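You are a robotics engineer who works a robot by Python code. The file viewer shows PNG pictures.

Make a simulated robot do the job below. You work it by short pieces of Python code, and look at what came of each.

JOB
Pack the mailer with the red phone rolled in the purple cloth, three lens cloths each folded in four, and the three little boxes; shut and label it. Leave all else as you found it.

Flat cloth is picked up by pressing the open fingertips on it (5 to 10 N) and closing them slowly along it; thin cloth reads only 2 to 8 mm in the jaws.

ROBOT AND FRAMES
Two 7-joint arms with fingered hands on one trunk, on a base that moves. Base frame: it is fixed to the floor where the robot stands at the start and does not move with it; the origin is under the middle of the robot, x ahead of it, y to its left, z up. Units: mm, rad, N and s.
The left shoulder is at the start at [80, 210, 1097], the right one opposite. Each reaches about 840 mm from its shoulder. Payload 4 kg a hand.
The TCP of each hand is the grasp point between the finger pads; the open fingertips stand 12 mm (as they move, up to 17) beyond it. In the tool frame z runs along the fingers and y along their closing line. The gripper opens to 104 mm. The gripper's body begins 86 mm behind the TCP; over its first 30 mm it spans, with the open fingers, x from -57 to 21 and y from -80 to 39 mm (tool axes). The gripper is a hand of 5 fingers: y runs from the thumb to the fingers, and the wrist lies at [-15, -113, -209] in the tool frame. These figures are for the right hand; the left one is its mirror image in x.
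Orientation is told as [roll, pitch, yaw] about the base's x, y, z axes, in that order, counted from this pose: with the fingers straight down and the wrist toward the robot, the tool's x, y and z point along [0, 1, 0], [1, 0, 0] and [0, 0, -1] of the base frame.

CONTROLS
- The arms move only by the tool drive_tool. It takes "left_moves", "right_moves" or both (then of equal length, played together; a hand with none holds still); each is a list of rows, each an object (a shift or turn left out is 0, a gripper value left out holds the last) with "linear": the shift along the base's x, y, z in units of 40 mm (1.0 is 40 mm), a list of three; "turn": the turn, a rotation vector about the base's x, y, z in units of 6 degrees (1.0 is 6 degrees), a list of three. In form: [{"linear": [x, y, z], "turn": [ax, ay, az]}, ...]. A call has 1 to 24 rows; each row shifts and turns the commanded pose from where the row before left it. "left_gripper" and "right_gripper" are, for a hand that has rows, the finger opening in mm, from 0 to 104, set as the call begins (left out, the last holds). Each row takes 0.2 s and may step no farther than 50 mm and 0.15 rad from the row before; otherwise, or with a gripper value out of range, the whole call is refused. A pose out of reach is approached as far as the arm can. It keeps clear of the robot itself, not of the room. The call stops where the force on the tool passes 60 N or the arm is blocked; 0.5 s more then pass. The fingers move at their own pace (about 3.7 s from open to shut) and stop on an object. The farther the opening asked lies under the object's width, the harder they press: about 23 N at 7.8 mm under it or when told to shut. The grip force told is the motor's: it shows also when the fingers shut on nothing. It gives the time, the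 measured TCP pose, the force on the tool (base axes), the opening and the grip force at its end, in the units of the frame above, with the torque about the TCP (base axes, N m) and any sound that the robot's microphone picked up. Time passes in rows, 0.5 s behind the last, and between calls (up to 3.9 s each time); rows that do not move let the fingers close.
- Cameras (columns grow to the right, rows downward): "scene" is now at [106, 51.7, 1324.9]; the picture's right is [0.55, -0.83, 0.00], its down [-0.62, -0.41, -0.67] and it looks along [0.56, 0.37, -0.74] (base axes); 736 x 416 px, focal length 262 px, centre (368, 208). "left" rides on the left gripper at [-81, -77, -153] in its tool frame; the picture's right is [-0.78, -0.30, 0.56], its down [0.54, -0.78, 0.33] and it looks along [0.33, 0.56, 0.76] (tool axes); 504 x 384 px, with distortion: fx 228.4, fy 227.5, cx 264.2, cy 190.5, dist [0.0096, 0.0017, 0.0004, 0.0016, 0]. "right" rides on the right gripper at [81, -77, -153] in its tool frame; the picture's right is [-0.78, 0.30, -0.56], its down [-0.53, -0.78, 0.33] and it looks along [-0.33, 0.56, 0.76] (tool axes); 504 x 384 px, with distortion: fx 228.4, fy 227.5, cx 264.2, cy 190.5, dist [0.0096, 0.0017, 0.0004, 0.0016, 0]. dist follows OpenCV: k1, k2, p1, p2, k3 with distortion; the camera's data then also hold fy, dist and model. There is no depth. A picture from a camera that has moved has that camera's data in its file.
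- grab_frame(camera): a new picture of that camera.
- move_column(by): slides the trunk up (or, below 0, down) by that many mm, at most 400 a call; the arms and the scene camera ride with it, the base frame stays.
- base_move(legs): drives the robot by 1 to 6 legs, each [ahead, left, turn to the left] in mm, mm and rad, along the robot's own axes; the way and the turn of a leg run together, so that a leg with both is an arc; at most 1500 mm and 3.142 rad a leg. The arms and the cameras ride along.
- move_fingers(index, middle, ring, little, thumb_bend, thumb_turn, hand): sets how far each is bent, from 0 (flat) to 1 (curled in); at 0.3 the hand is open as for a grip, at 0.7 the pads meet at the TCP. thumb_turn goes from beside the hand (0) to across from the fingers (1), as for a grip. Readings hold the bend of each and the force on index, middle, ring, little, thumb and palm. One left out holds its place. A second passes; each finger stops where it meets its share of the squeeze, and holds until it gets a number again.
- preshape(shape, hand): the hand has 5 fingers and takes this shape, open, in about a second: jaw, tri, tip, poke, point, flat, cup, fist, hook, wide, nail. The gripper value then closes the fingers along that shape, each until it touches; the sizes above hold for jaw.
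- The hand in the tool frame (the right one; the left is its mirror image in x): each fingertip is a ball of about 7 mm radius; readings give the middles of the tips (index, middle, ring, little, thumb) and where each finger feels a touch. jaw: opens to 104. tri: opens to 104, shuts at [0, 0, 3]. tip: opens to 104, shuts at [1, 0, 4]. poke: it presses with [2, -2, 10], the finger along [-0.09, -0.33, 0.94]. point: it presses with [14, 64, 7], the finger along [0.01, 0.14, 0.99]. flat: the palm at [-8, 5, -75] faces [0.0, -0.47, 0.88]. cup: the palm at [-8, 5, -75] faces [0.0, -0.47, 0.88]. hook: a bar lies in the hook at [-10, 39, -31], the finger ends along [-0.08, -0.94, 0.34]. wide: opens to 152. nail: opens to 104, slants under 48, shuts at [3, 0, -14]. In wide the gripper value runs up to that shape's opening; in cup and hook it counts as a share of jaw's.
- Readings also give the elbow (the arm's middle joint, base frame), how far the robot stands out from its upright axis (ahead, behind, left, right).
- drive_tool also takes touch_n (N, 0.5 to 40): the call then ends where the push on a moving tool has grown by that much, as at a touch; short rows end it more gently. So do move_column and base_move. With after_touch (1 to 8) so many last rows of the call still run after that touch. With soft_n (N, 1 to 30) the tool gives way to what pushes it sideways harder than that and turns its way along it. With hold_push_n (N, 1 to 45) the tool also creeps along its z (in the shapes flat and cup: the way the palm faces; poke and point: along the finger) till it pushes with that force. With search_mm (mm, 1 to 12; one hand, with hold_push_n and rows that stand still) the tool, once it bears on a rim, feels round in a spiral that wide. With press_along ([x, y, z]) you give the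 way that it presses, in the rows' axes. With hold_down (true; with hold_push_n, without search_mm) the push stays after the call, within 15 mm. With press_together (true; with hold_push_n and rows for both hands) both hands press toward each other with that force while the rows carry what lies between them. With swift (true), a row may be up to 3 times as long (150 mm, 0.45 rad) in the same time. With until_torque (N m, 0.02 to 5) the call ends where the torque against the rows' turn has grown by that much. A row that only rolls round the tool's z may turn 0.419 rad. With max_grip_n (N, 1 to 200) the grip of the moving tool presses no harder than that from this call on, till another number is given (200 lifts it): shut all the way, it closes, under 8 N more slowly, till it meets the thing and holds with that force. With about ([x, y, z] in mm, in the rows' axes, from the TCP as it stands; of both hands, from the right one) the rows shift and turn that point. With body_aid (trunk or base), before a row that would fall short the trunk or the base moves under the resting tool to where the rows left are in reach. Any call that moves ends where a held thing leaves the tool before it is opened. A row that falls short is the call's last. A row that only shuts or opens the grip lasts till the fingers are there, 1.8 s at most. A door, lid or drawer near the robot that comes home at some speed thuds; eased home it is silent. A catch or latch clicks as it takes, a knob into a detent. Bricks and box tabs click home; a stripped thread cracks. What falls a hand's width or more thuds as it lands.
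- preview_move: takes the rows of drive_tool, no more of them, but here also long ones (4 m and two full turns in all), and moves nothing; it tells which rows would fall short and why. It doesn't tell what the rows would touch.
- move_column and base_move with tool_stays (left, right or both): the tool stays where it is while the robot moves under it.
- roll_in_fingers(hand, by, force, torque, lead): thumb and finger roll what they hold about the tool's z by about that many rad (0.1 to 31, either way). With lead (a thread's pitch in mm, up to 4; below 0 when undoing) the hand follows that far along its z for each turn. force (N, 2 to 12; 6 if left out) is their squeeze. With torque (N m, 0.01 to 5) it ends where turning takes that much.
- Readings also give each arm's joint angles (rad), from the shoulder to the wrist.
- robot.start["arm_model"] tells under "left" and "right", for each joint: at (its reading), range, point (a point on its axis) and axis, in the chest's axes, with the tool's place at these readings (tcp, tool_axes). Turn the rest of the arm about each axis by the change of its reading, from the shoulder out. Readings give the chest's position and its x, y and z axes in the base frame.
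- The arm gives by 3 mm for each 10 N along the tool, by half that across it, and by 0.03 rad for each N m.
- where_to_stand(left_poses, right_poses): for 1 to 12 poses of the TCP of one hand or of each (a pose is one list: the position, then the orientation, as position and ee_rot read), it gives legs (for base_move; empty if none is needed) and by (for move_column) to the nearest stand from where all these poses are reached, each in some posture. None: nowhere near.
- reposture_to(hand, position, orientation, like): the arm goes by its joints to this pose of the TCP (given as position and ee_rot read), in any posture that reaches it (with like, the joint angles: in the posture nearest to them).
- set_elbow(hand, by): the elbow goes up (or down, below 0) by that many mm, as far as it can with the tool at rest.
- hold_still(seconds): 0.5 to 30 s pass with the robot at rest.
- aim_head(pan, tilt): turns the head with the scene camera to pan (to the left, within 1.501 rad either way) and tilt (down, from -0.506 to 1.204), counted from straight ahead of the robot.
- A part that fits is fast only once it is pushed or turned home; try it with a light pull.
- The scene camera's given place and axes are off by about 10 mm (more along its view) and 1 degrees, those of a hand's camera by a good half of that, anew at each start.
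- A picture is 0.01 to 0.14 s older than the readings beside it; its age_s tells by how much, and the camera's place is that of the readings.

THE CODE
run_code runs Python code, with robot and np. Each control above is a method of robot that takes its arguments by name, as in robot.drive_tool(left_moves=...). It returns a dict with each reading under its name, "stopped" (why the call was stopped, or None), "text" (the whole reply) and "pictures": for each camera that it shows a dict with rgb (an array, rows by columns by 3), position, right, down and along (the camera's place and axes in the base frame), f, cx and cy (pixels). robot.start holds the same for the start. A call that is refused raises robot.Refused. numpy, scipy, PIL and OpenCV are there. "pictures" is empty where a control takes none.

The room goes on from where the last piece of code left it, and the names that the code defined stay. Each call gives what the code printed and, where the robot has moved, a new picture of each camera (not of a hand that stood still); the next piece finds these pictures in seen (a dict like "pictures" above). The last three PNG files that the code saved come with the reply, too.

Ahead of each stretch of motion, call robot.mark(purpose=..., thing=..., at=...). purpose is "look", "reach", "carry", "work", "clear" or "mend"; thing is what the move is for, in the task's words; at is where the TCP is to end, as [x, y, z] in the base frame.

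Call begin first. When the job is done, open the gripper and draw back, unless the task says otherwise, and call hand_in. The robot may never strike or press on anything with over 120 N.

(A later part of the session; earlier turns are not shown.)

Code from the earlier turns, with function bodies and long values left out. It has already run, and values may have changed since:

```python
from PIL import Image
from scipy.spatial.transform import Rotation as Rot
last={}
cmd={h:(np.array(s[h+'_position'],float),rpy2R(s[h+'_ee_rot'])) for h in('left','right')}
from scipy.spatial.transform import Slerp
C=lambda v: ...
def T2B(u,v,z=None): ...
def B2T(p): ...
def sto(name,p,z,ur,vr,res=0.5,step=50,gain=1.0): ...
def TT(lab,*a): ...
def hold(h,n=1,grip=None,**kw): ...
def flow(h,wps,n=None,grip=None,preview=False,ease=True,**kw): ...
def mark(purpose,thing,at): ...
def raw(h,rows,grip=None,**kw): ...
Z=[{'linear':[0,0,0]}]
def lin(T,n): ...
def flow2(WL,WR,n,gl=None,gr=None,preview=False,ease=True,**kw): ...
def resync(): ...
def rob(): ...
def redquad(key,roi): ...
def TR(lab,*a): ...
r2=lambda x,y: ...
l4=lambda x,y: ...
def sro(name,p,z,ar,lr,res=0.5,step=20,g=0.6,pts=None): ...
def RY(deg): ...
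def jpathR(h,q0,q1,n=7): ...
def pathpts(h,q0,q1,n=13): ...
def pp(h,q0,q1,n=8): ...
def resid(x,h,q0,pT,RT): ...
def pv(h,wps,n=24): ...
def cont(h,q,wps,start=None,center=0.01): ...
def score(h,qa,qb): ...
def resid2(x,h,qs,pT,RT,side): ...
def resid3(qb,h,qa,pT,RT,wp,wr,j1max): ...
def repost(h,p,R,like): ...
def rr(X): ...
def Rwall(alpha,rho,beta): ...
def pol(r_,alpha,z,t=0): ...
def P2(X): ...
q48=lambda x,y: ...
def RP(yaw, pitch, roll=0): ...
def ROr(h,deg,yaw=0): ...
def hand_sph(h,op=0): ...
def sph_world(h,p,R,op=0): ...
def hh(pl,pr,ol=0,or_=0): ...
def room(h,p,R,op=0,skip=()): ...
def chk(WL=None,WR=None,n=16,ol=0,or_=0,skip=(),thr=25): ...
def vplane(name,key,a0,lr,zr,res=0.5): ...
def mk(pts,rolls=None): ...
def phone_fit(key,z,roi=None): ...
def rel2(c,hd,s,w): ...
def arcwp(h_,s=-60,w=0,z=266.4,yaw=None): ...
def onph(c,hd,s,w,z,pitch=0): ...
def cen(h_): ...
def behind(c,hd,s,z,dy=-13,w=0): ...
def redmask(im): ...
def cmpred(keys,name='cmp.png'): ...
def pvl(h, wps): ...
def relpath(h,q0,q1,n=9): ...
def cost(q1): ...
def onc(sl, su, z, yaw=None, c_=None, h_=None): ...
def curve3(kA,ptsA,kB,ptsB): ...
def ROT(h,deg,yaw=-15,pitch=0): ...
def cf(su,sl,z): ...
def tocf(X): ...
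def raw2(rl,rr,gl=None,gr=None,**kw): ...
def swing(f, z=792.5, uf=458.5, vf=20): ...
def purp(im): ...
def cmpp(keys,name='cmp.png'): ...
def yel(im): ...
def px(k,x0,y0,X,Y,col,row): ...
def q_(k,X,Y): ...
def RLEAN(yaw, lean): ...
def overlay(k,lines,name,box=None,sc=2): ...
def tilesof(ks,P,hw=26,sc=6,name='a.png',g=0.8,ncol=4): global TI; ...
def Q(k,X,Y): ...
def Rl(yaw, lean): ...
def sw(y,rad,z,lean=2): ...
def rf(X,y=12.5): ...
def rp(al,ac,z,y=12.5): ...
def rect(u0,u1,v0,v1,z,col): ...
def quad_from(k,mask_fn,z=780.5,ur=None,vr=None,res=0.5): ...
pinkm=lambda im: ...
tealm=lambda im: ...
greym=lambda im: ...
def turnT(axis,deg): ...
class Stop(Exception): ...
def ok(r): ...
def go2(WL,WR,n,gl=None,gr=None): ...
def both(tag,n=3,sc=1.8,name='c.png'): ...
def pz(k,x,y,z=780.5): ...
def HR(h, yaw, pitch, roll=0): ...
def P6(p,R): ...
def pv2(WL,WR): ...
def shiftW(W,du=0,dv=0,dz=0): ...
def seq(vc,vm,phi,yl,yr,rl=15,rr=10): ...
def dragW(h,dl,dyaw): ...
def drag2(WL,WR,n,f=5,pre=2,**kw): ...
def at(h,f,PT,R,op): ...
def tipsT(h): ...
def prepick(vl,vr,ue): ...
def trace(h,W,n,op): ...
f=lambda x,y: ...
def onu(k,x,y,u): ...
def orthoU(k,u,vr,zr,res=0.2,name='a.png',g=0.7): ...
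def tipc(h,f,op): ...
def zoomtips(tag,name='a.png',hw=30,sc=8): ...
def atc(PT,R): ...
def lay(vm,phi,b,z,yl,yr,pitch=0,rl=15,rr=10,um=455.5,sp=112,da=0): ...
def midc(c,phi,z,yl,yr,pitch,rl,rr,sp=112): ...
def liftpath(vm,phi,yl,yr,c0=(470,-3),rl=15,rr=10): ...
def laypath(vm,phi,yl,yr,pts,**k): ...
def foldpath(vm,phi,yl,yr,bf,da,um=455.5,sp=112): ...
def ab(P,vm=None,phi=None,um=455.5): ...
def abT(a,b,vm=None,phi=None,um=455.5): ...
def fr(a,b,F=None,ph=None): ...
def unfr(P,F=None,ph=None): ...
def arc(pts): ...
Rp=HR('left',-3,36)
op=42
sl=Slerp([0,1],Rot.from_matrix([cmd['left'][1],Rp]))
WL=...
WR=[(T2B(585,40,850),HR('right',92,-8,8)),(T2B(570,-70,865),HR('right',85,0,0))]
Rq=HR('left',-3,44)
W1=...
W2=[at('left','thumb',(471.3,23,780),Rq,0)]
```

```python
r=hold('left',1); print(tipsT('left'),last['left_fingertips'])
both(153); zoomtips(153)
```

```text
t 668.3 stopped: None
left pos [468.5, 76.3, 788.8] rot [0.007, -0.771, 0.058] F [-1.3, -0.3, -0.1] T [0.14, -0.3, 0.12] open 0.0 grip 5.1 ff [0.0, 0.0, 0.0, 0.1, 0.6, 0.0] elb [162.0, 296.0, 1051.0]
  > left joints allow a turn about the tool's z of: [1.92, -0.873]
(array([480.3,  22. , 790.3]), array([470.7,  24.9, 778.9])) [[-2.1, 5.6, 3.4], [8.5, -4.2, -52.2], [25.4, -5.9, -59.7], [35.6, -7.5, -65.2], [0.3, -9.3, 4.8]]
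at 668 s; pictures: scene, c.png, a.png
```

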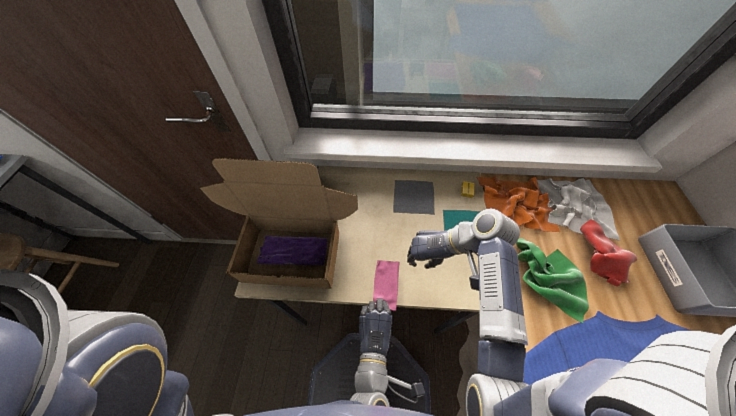

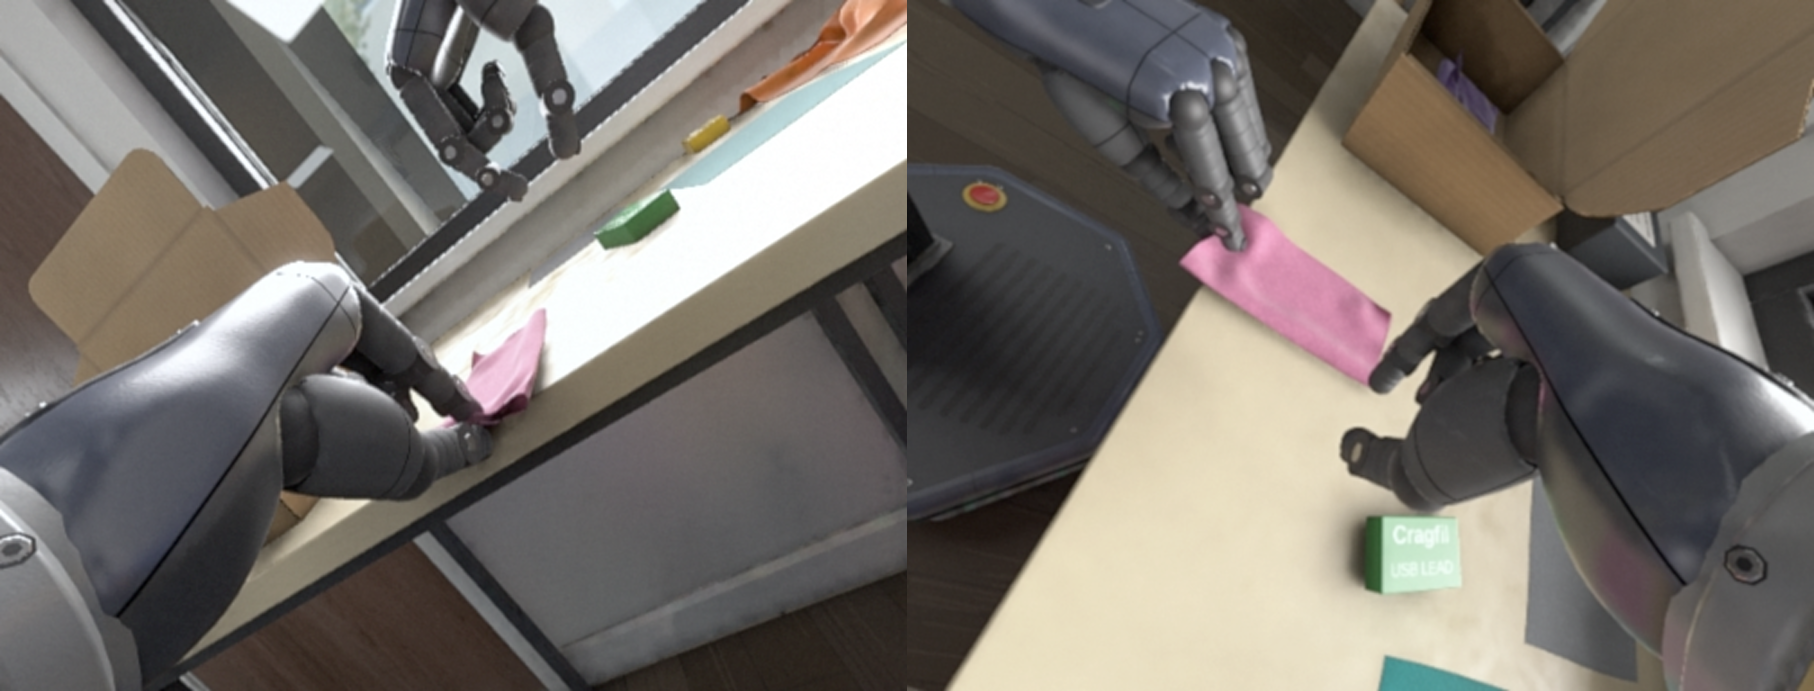

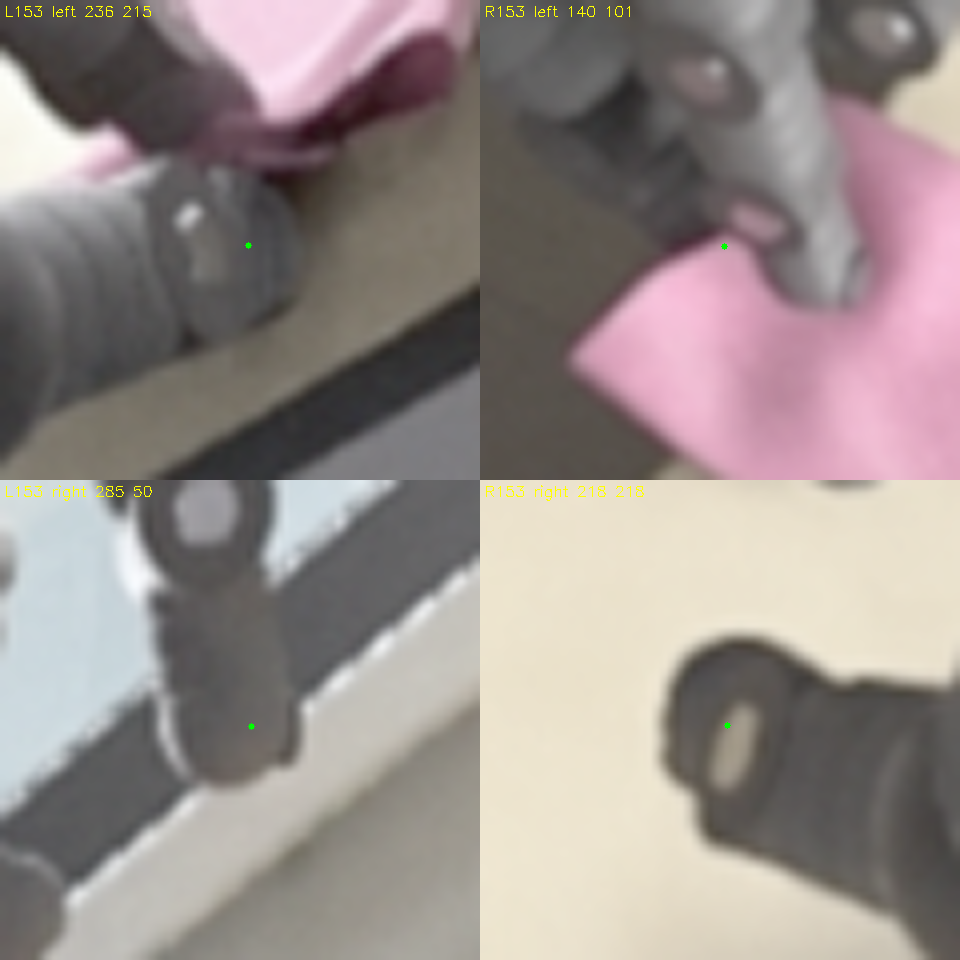

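```python
mark('carry','pink lens cloth',T2B(490,24,830))
W=[atc((473,24,796),Rq),atc((488,24,828),HR('left',-3,32))]
r=ok(flow('left',W,7)); both(154); zoomtips(154,hw=45,sc=5)
```

```text
t 670.1 stopped: None
left pos [480.0, 79.0, 831.8] rot [0.002, -0.56, 0.059] F [-1.5, -1.5, -0.3] T [0.2, -0.37, 0.04] open 0.0 grip 11.9 ff [0.1, 0.0, 0.0, 0.0, 0.1, 0.1] elb [110.0, 302.0, 1074.0]
  > left joints allow a turn about the tool's z of: [0.873, -0.873]
   T: [485.8  25.9 831.8] q [-0.082, -0.476, -0.857, 1.368, -1.868, -0.935, 1.923]
at 670 s; pictures: scene, left, c.png, a.png
```

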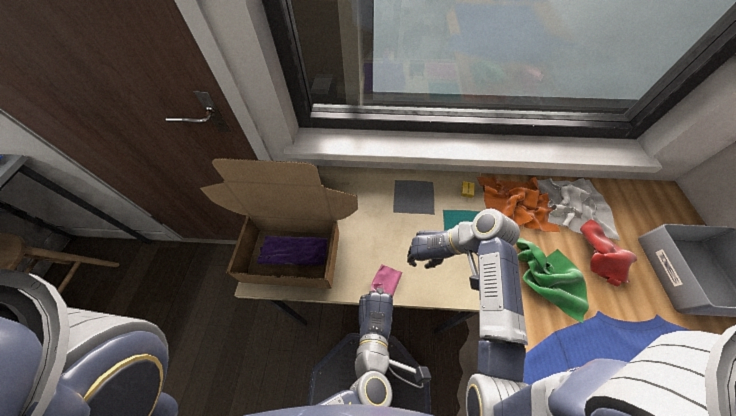

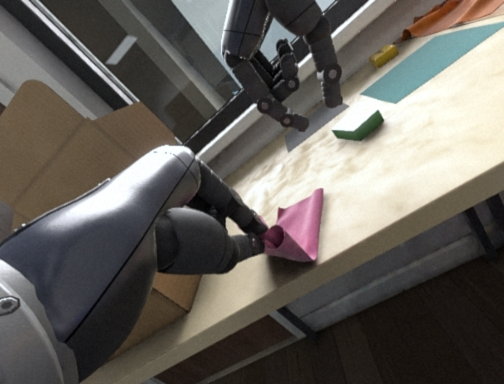

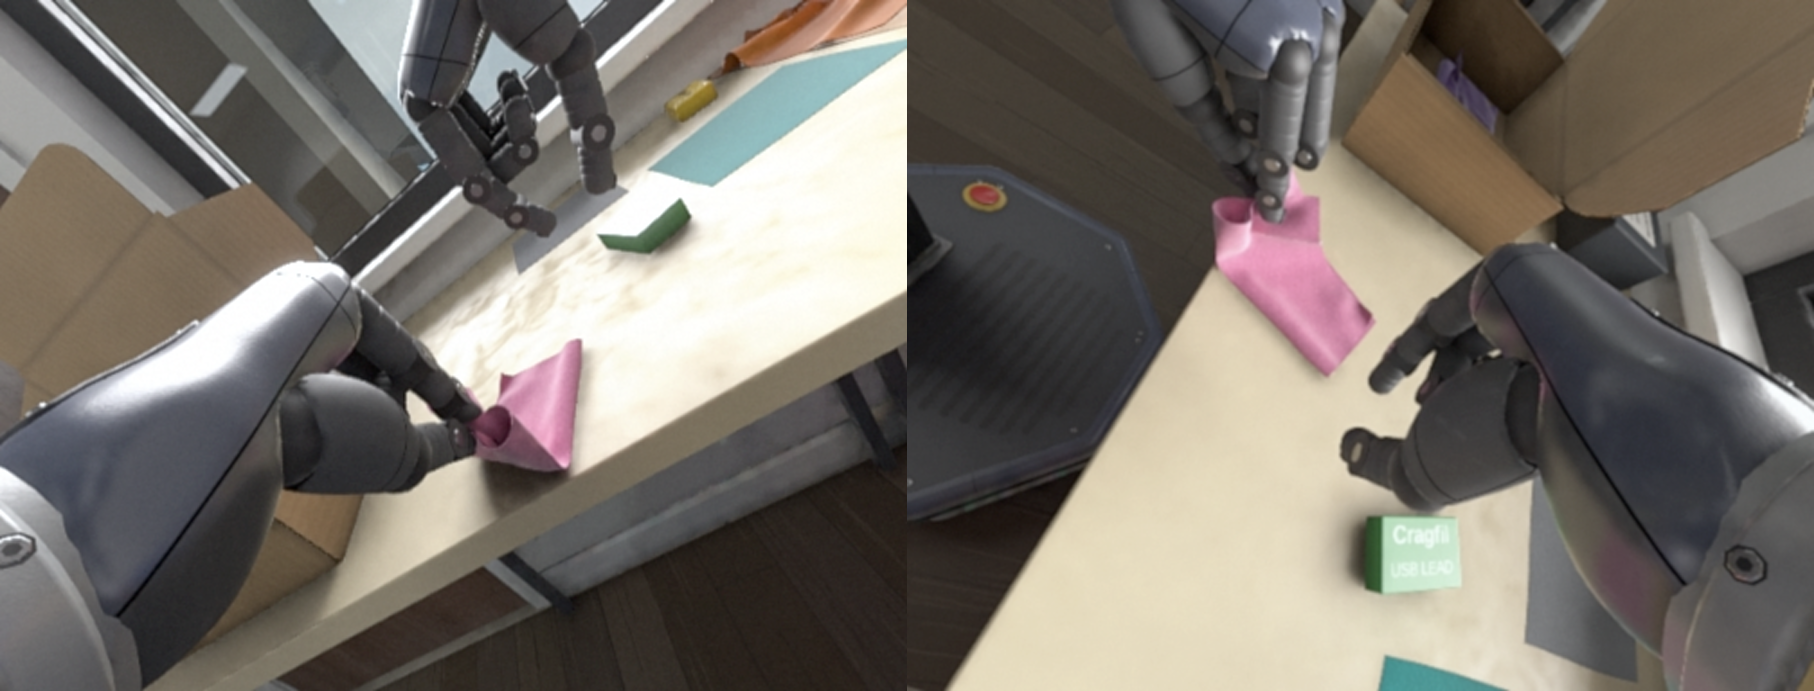

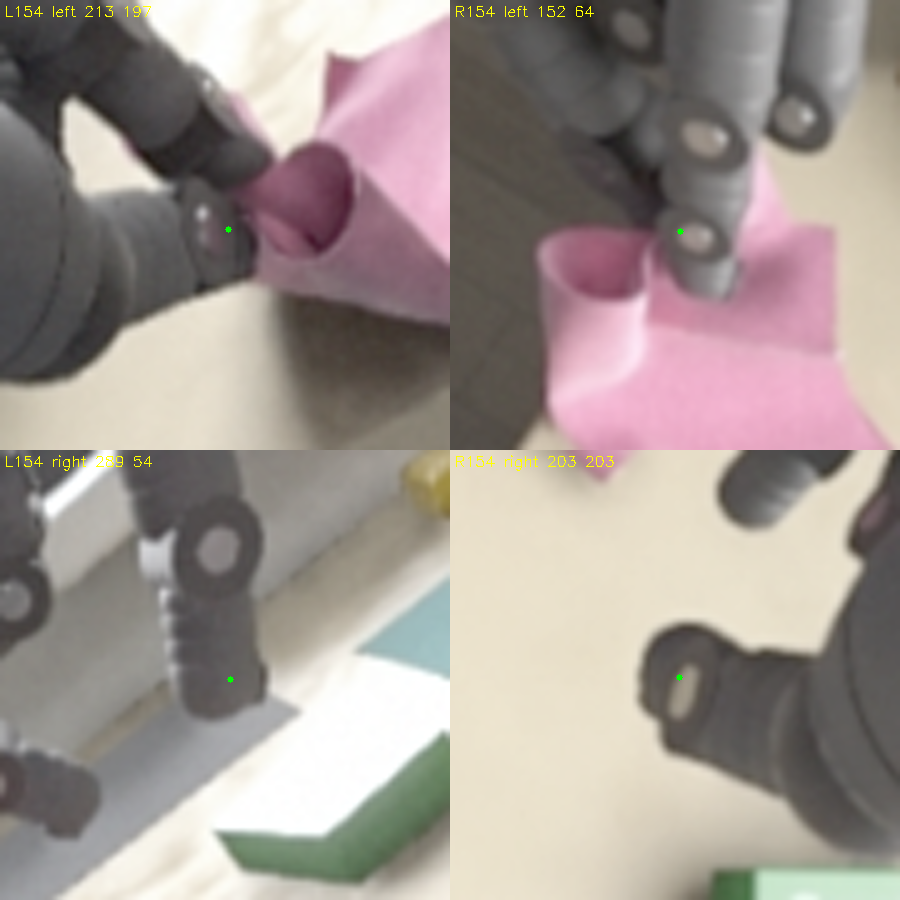

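```python
for k in ('R154',):
    print('far fold corner',pz(k,*f(1328-907,376),783),'far open corner',pz(k,*f(1374-907,322),783))
W=[atc((470,22,828),HR('left',-3,26)),atc((438,22,826),HR('left',-3,18))]
g=flow('left',W,7,preview=True)
if g:
    mark('work','pink lens cloth',W[-1][0])
    r=ok(flow('left',W,7)); both(155)
    sto('a.png',C('R155'),783,(420,620),(-60,120),0.25,20)
```

```text
far fold corner [572.7 -26.3 783. ] far open corner [592.5  30.7 783. ]
7 rows, max step 10 mm 0.043 rad: every row is in reach
t 672.2 stopped: None
left pos [431.0, 71.0, 830.4] rot [0.003, -0.318, 0.058] F [-1.5, -0.8, 0.1] T [0.26, -0.37, -0.11] open 0.0 grip 11.7 ff [0.1, 0.0, 0.0, 0.1, 0.1, 0.0] elb [67.0, 282.0, 1103.0]
  > left joints allow a turn about the tool's z of: [4.014, -0.349]
   T: [436.2  23.3 830.4] q [0.014, -0.649, -0.864, 1.539, -1.656, -0.813, 1.607]
at 672 s; pictures: scene, left, c.png, a.png
```

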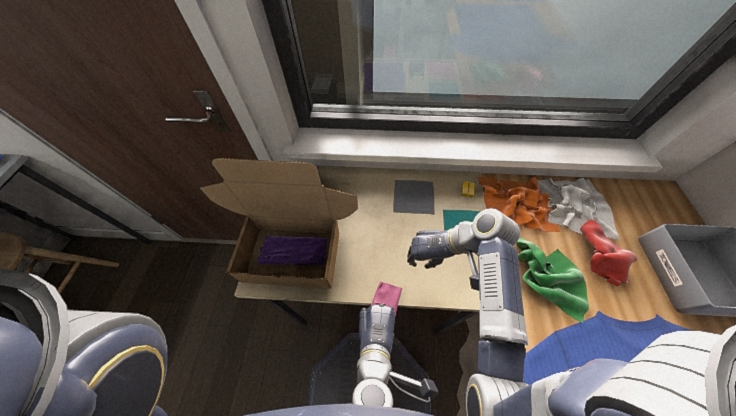

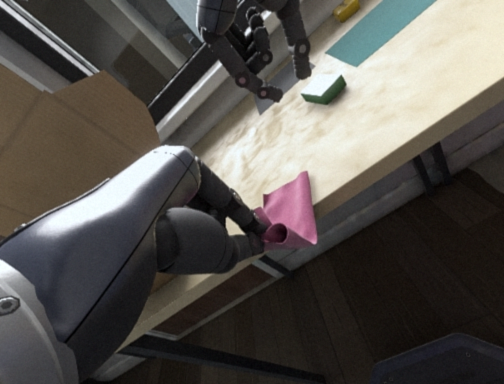

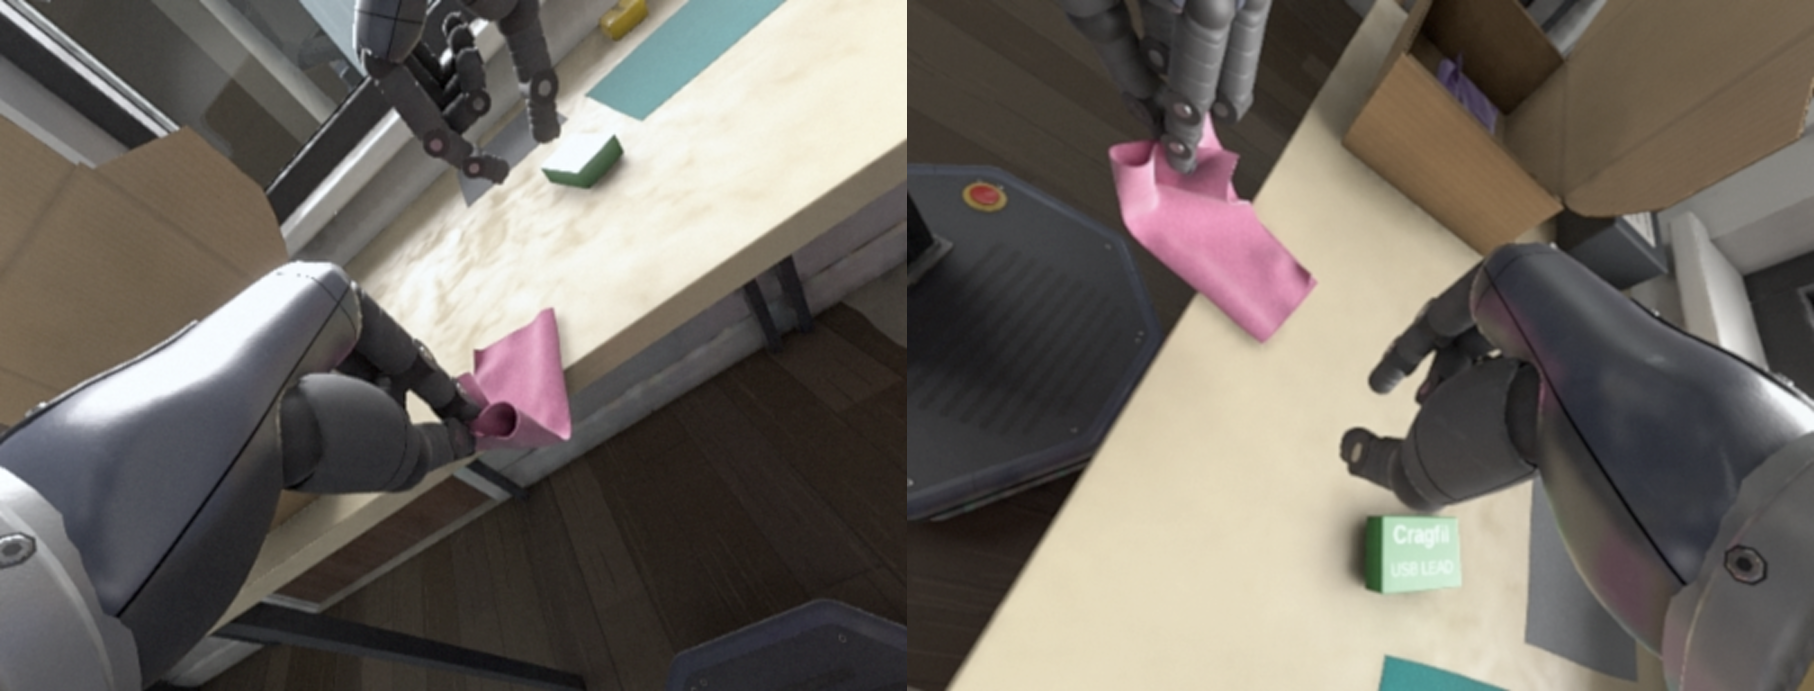

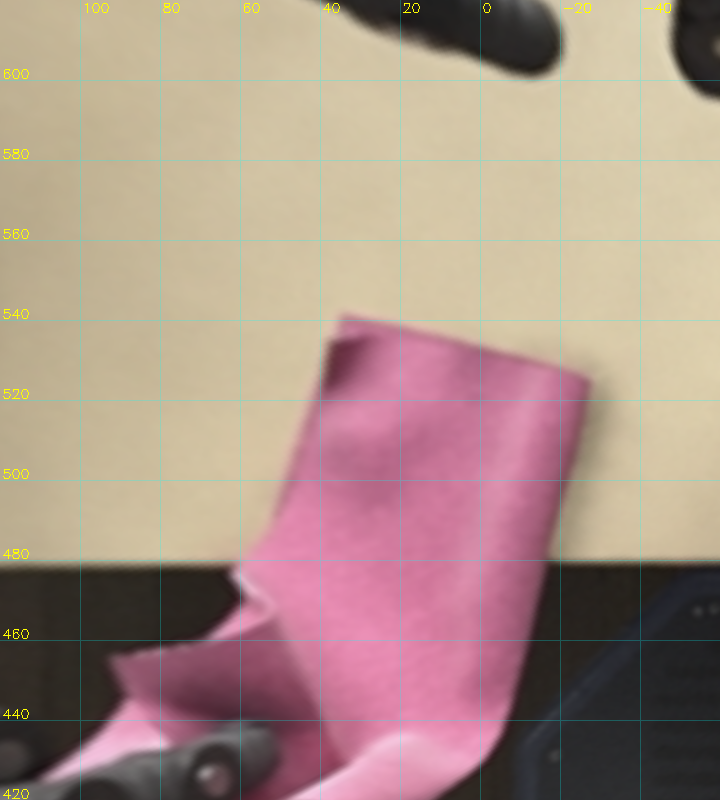

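```python
W=[atc((448,24,840),HR('left',-8,10)),atc((468,20,843),HR('left',-12,0))]
g=flow('left',W,6,preview=True)
if g:
    r=ok(flow('left',W,6)); both(156)
    sto('a.png',C('R156'),783,(420,620),(-60,120),0.25,20)
```

```text
6 rows, max step 9 mm 0.075 rad: every row is in reach
t 673.9 stopped: None
left pos [462.3, 72.3, 847.1] rot [0.0, -0.002, -0.103] F [-2.5, 1.3, -0.2] T [-0.25, -0.65, 0.01] open 0.0 grip 12.7 ff [0.0, 0.0, 0.0, 0.0, 0.0, 0.1] elb [94.0, 255.0, 1086.0]
  > left joints allow a turn about the tool's z of: [4.712, -0.349]
   T: [467.4  21.1 847.1] q [0.194, -0.553, -0.89, 1.766, -0.799, -0.853, 0.639]
at 674 s; pictures: scene, left, c.png, a.png
```

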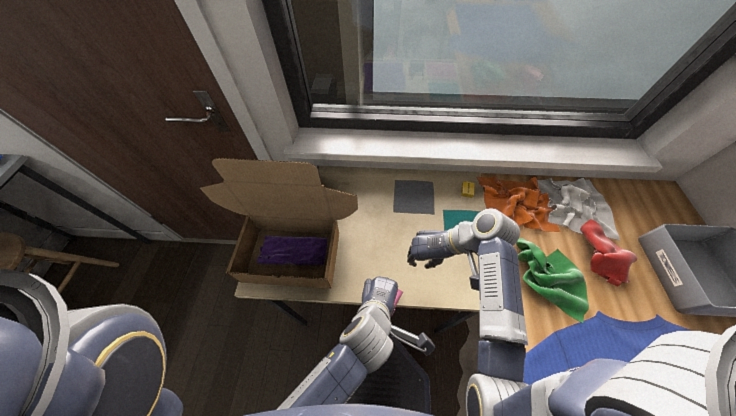

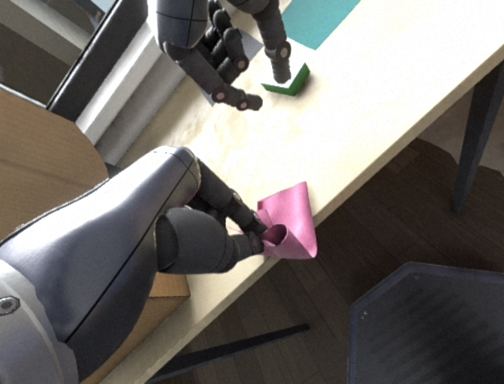

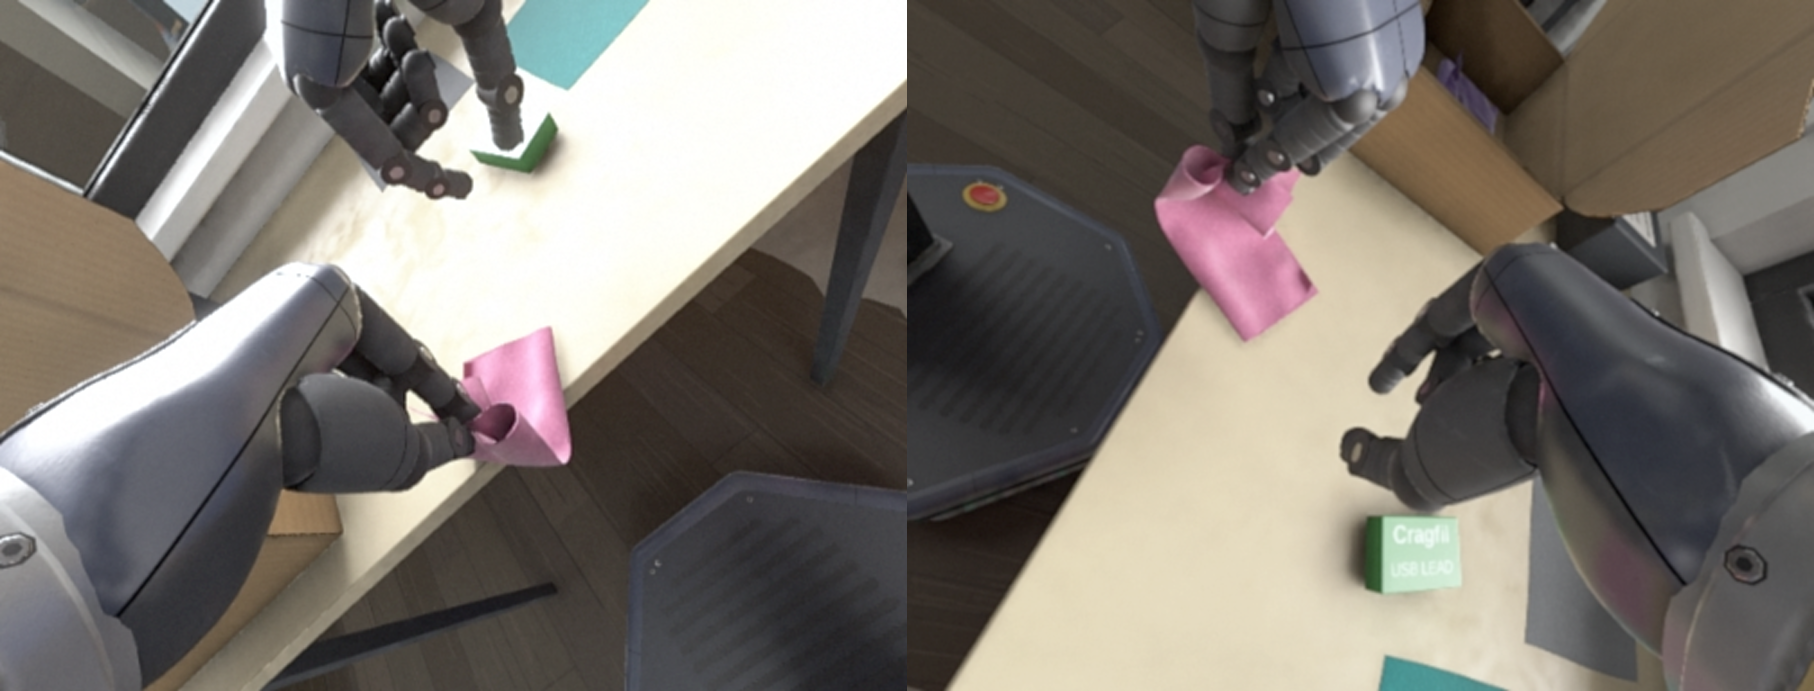

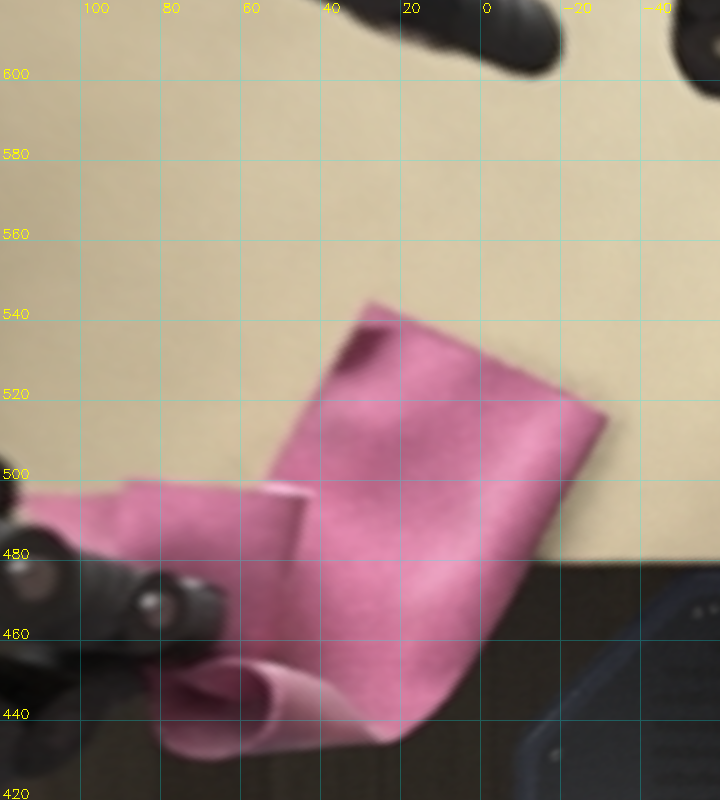

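```python
RF=HR('right',20,-4,42); opr=30
WL=[atc((452,24,836),HR('left',-8,10,8)),atc((455,24,822),HR('left',-8,22,14))]
WR=[(T2B(520,-75,850),HR('right',50,-2,22)),at('right','index',(490,-32,812),RF,opr)]
chk(WL,WR,12,0,opr); g=flow2(WL,WR,12,preview=True)
# check later poses
for P,R in (((466,20,843),HR('left',-8,0,18)),((500,18,820),HR('left',-8,-8,18)),((508,18,806),HR('left',-8,-10,18))):
    pr=at('right','index',(485,-4,788),RF,opr); print(hh(atc(P,R),pr,0,opr),room('right',*pr,opr)['table'])
```

```text
hand-hand min (34, 7, 7) row 0 | tcp dist [137, 138, 133, 123, 108, 86, 72]
   left {}
   right {'table': ((7, 3), 12)}
max step 15 mm 0.124 rad: every row is in reach
(33, 0, 6) (-10, 12)
(4, 0, 6) (-10, 12)
(6, 0, 6) (-10, 12)
at 674 s; pictures: scene
```

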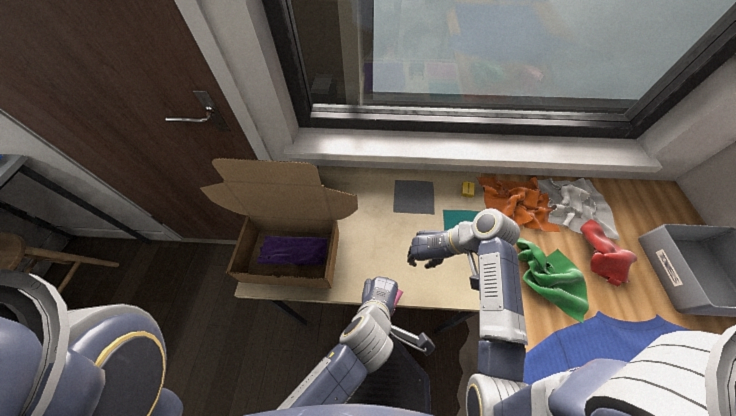

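```python
RF=HR('right',20,-4,36)
WR=[(T2B(520,-75,850),HR('right',50,-2,20)),at('right','index',(490,-32,812),RF,opr)]
mark('reach','pink lens cloth',WR[-1][0])
r=ok(flow2(WL,WR,11,gr=opr)); both(157)
sto('a.png',C('R157'),785,(420,620),(-60,120),0.25,20)
```

```text
t 677.3 stopped: None
left pos [447.6, 76.0, 826.1] rot [-0.258, -0.374, 0.072] F [1.0, -1.0, 0.2] T [0.07, -0.11, 0.02] open 0.0 grip 12.1 ff [0.0, 0.1, 0.0, 0.0, 0.1, 0.1] elb [60.0, 300.0, 1110.0]
right pos [471.7, 8.7, 816.0] rot [0.628, 0.058, 0.508] F [-1.4, -0.4, 3.0] T [-0.45, 0.21, -0.08] open 29.2 grip 0.1 ff [0.0, 0.0, 0.1, 0.1, 0.1, 0.0] elb [163.0, -192.0, 1079.0]
  > left joints allow a turn about the tool's z of: [3.142, -0.524]
  > right joints allow a turn about the tool's z of: [2.269, -1.396]
   left T: [453.2  26.4 826.1] q [-0.105, -0.67, -0.606, 1.559, -1.906, -0.475, 2.044]
   right T: [469.8 -43.1 816. ] q [-0.361, -0.49, 0.342, 1.641, 1.087, -0.967, -0.637]
at 677 s; pictures: scene, right, left, c.png, a.png
```

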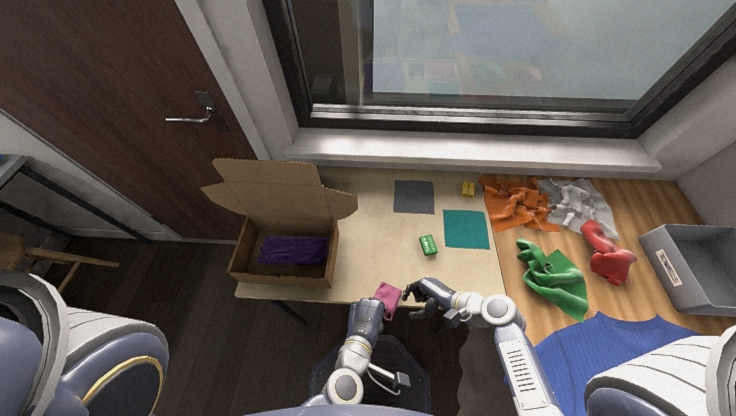

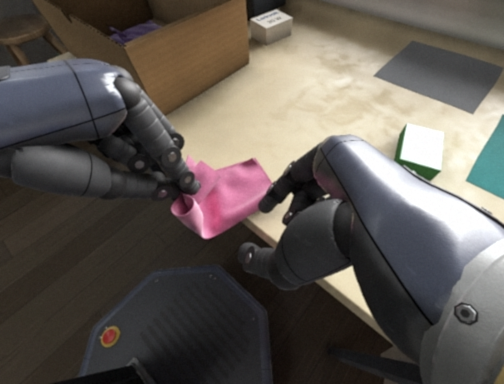

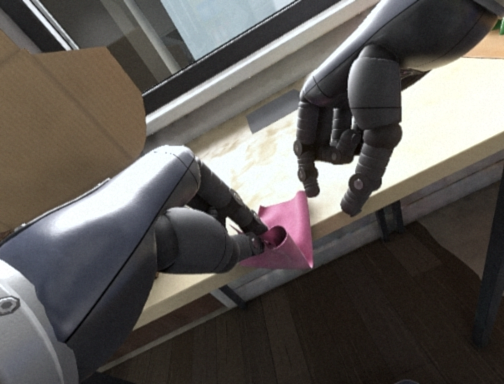

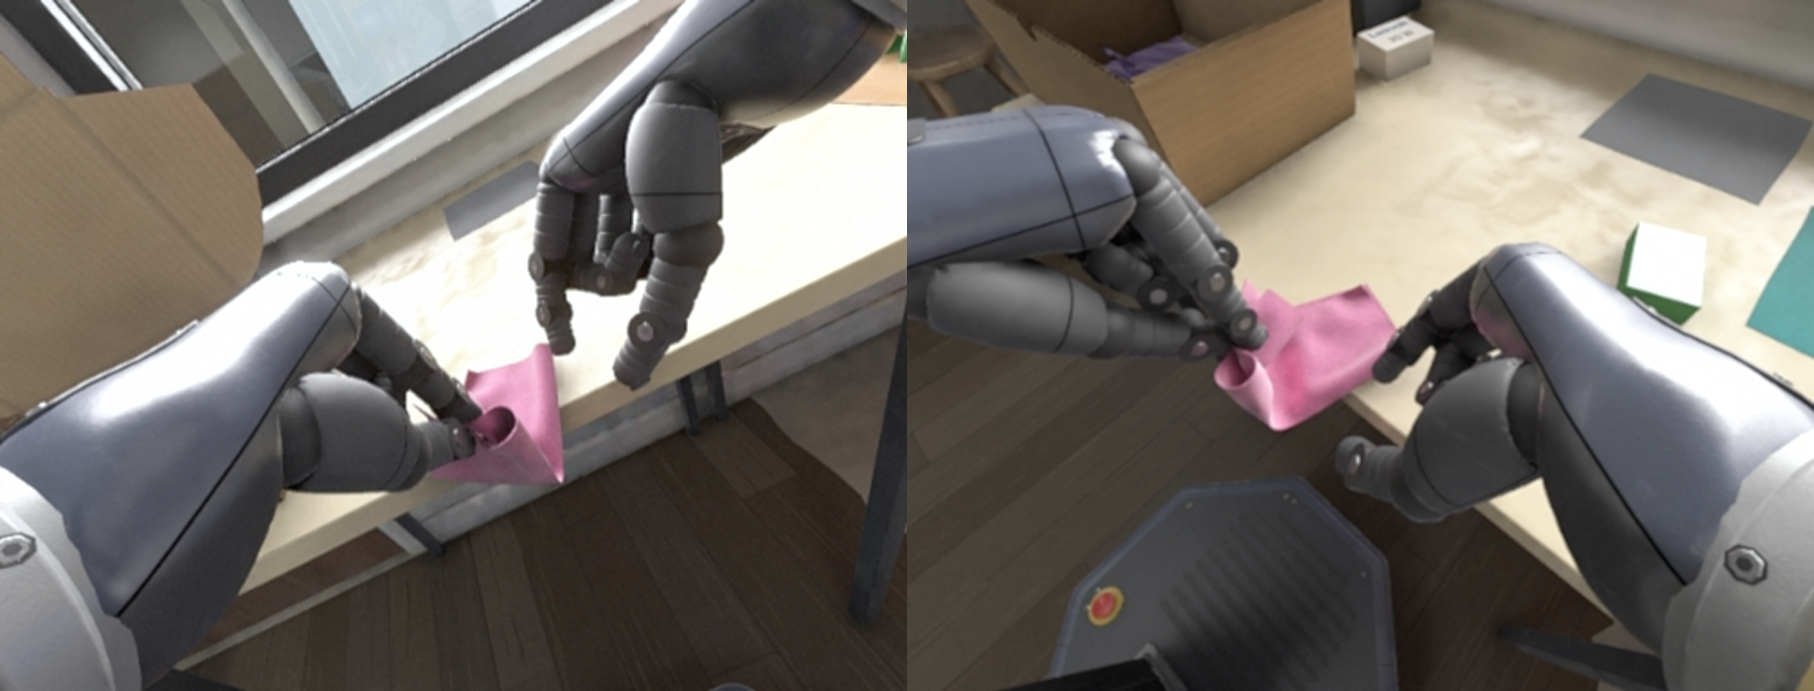

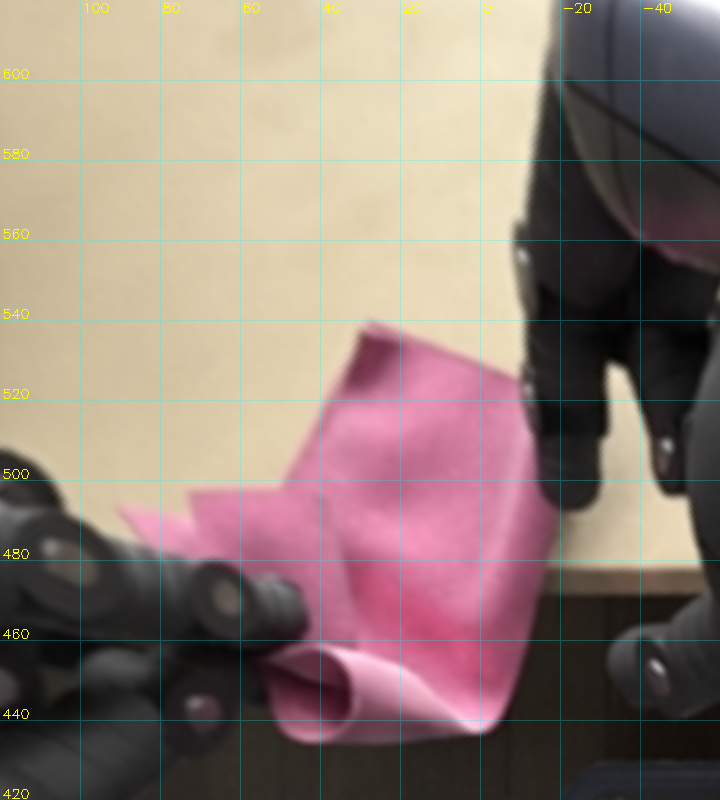

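```python
print('tube far',pz('L157',*f(548,345),787))
Wr=[at('right','index',(490,-17,805),RF,opr),at('right','index',(490,-13,791),RF,opr)]
print(pv2([atc((431,21,799),HR('left',-5,36,6))],[at('right','index',(522,-13,789),RF,opr)]))
mark('mend','pink lens cloth',Wr[-1][0])
r=ok(flow('right',Wr,4))
r=ok(raw('right',lin((0,0,-2),1)+Z*2,hold_push_n=3,press_along=[0,0,-1]))
print(tipsT('right')); both(158)
```

```text
tube far [523.4 -25.9 787. ]
every row is in reach
left fingertips at the last pose, as now bent (base frame): [[428.0, 68.0, 801.0], [386.0, 83.0, 847.0], [381.0, 99.0, 850.0], [377.0, 111.0, 853.0], [421.0, 75.0, 797.0]]
right fingertips at the last pose, as now bent (base frame): [[519.0, 43.0, 788.0], [516.0, 0.0, 826.0], [522.0, -18.0, 824.0], [528.0, -30.0, 822.0], [481.0, 22.0, 792.0]]
t 678.6 stopped: None
right pos [469.8, 27.1, 795.1] rot [0.628, 0.058, 0.51] F [-0.3, -2.5, 2.0] T [-0.14, 0.19, 0.09] open 29.2 grip 0.2 ff [0.1, 0.0, 0.0, 0.1, 0.0, 0.0] elb [170.0, -190.0, 1075.0]
  > right joints allow a turn about the tool's z of: [3.142, -2.618]
   T: [469.9 -24.6 795.1] q [-0.36, -0.461, 0.276, 1.562, 1.087, -0.887, -0.654]
t 679.3 stopped: None
right pos [470.2, 27.5, 793.7] rot [0.628, 0.056, 0.508] F [0.3, -2.2, 2.1] T [-0.26, 0.26, 0.06] open 29.2 grip 0.0 ff [0.0, 0.0, 0.1, 0.1, 0.0, 0.0] elb [171.0, -190.0, 1074.0]
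  > right joints allow a turn about the tool's z of: [3.142, -2.618]
   tips [[-0.1, 22.0, 4.2], [-8.0, -3.4, -47.0], [-25.1, -6.0, -55.9], [-36.1, -8.6, -62.1], [-0.6, -22.1, 3.2]] touch None 
   T: [470.4 -24.3 793.7]
(array([489.5, -13.6, 789. ]), array([449.3, -31.6, 792. ]))
at 679 s; pictures: scene, right, c.png
```

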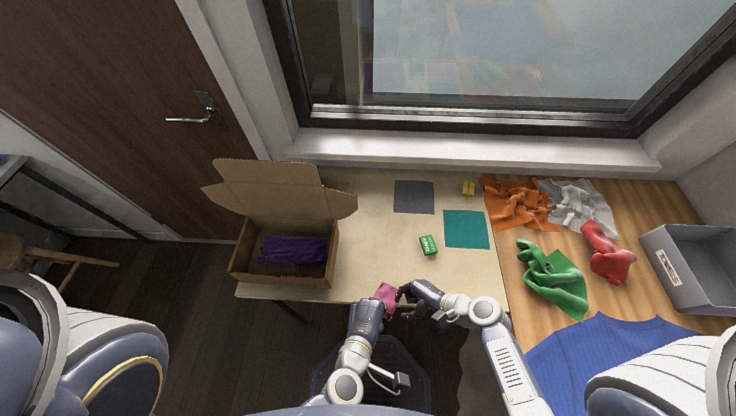

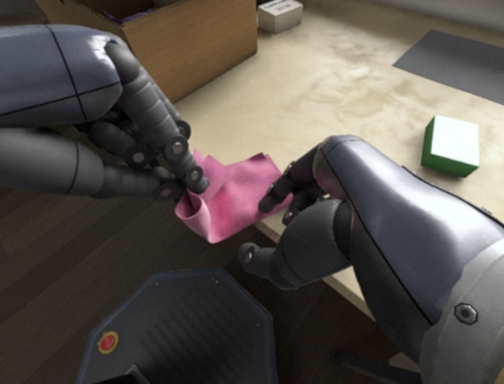

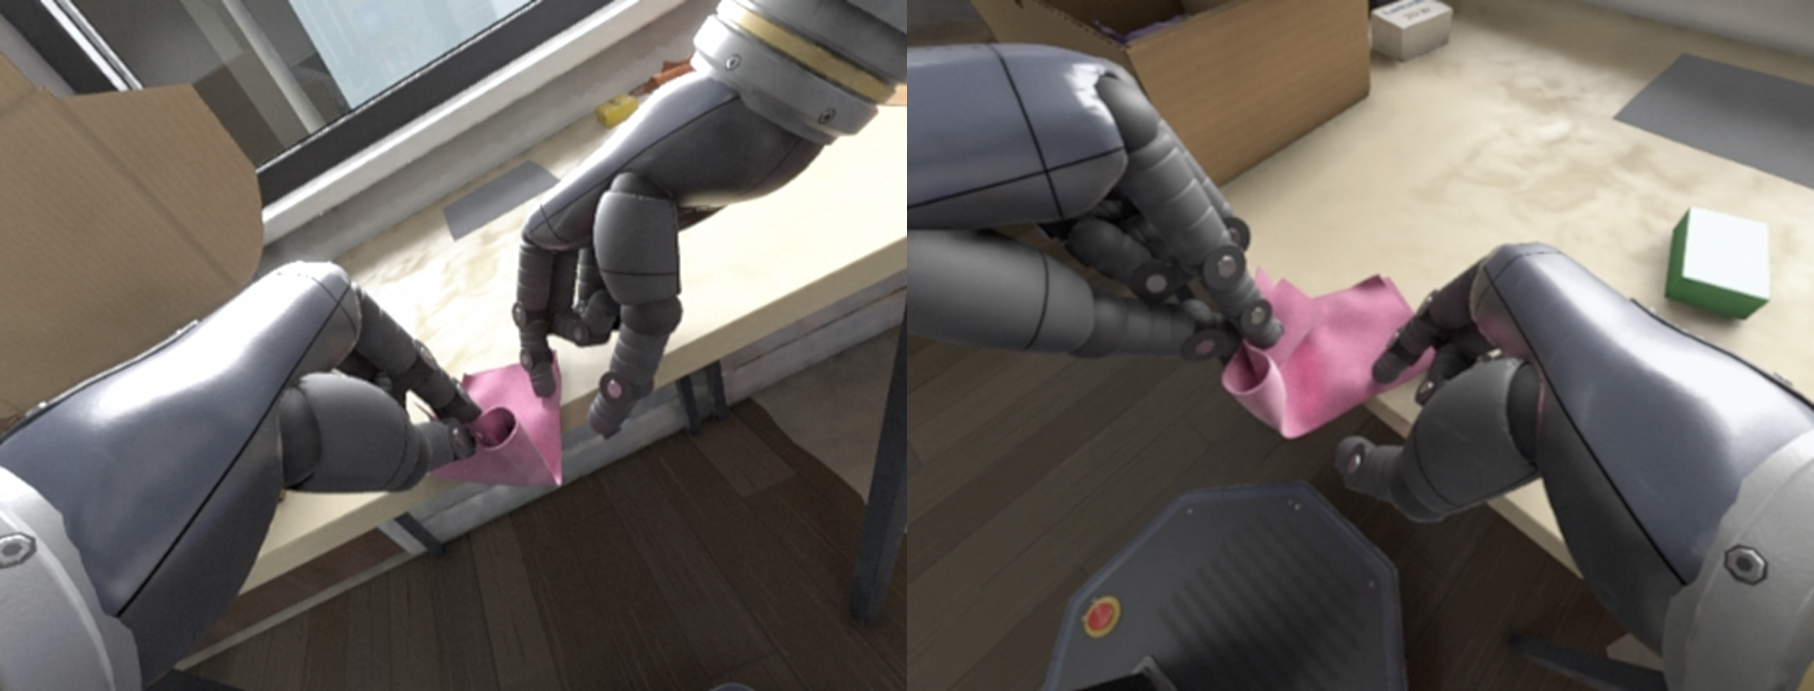

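```python
resync()
r=ok(flow('right',[at('right','index',(489.5,-13.5,786.6),RF,opr)],2))
WL=[atc((444,23,808),HR('left',-6,31,9)),atc((433,21,799),HR('left',-5,36,6))]
WR=[at('right','index',(506,-13.5,786.6),RF,opr),at('right','index',(520,-13.5,786.6),RF,opr)]
r=ok(flow2(WL,WR,7)); print(tipsT('right')); both(159)
sto('a.png',C('S159'),784,(420,620),(-60,120),0.25,20)
```

```text
t 680.0 stopped: None
right pos [471.1, 27.6, 792.6] rot [0.628, 0.051, 0.499] F [1.0, -2.1, 9.5] T [-0.17, 0.2, 0.16] open 29.7 grip 0.1 ff [4.6, 0.1, 0.1, 0.1, 0.0, 0.1] elb [170.0, -189.0, 1075.0]
  > right joints allow a turn about the tool's z of: [3.142, -2.618]
   T: [471.3 -24.3 792.6] q [-0.354, -0.459, 0.271, 1.55, 1.101, -0.871, -0.668]
t 682.5 stopped: None
left pos [427.0, 68.4, 802.0] rot [-0.127, -0.628, 0.094] F [0.6, -0.7, 1.1] T [0.01, -0.02, 0.02] open 0.0 grip 12.1 ff [0.1, 0.0, 0.0, 0.0, 0.0, 0.0] elb [100.0, 304.0, 1080.0]
right pos [500.1, 30.3, 792.8] rot [0.63, 0.049, 0.501] F [-2.0, -0.7, 10.2] T [-0.46, 0.06, 0.09] open 32.9 grip 0.1 ff [5.6, 0.0, 0.1, 0.1, 0.0, 0.0] elb [193.0, -178.0, 1061.0]
  > left joints allow a turn about the tool's z of: [2.618, -0.175]
  > right joints allow a turn about the tool's z of: [3.316, -2.443]
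   left T: [431.9  21.1 802. ] q [-0.103, -0.517, -0.867, 1.161, -2.135, -1.04, 2.32]
   right T: [500.4 -24.8 792.8] q [-0.365, -0.365, 0.318, 1.501, 1.061, -0.925, -0.644]
(array([521.8, -13.6, 788.6]), array([479.3, -31.9, 790.9]))
at 683 s; pictures: scene, right, left, c.png, a.png
```

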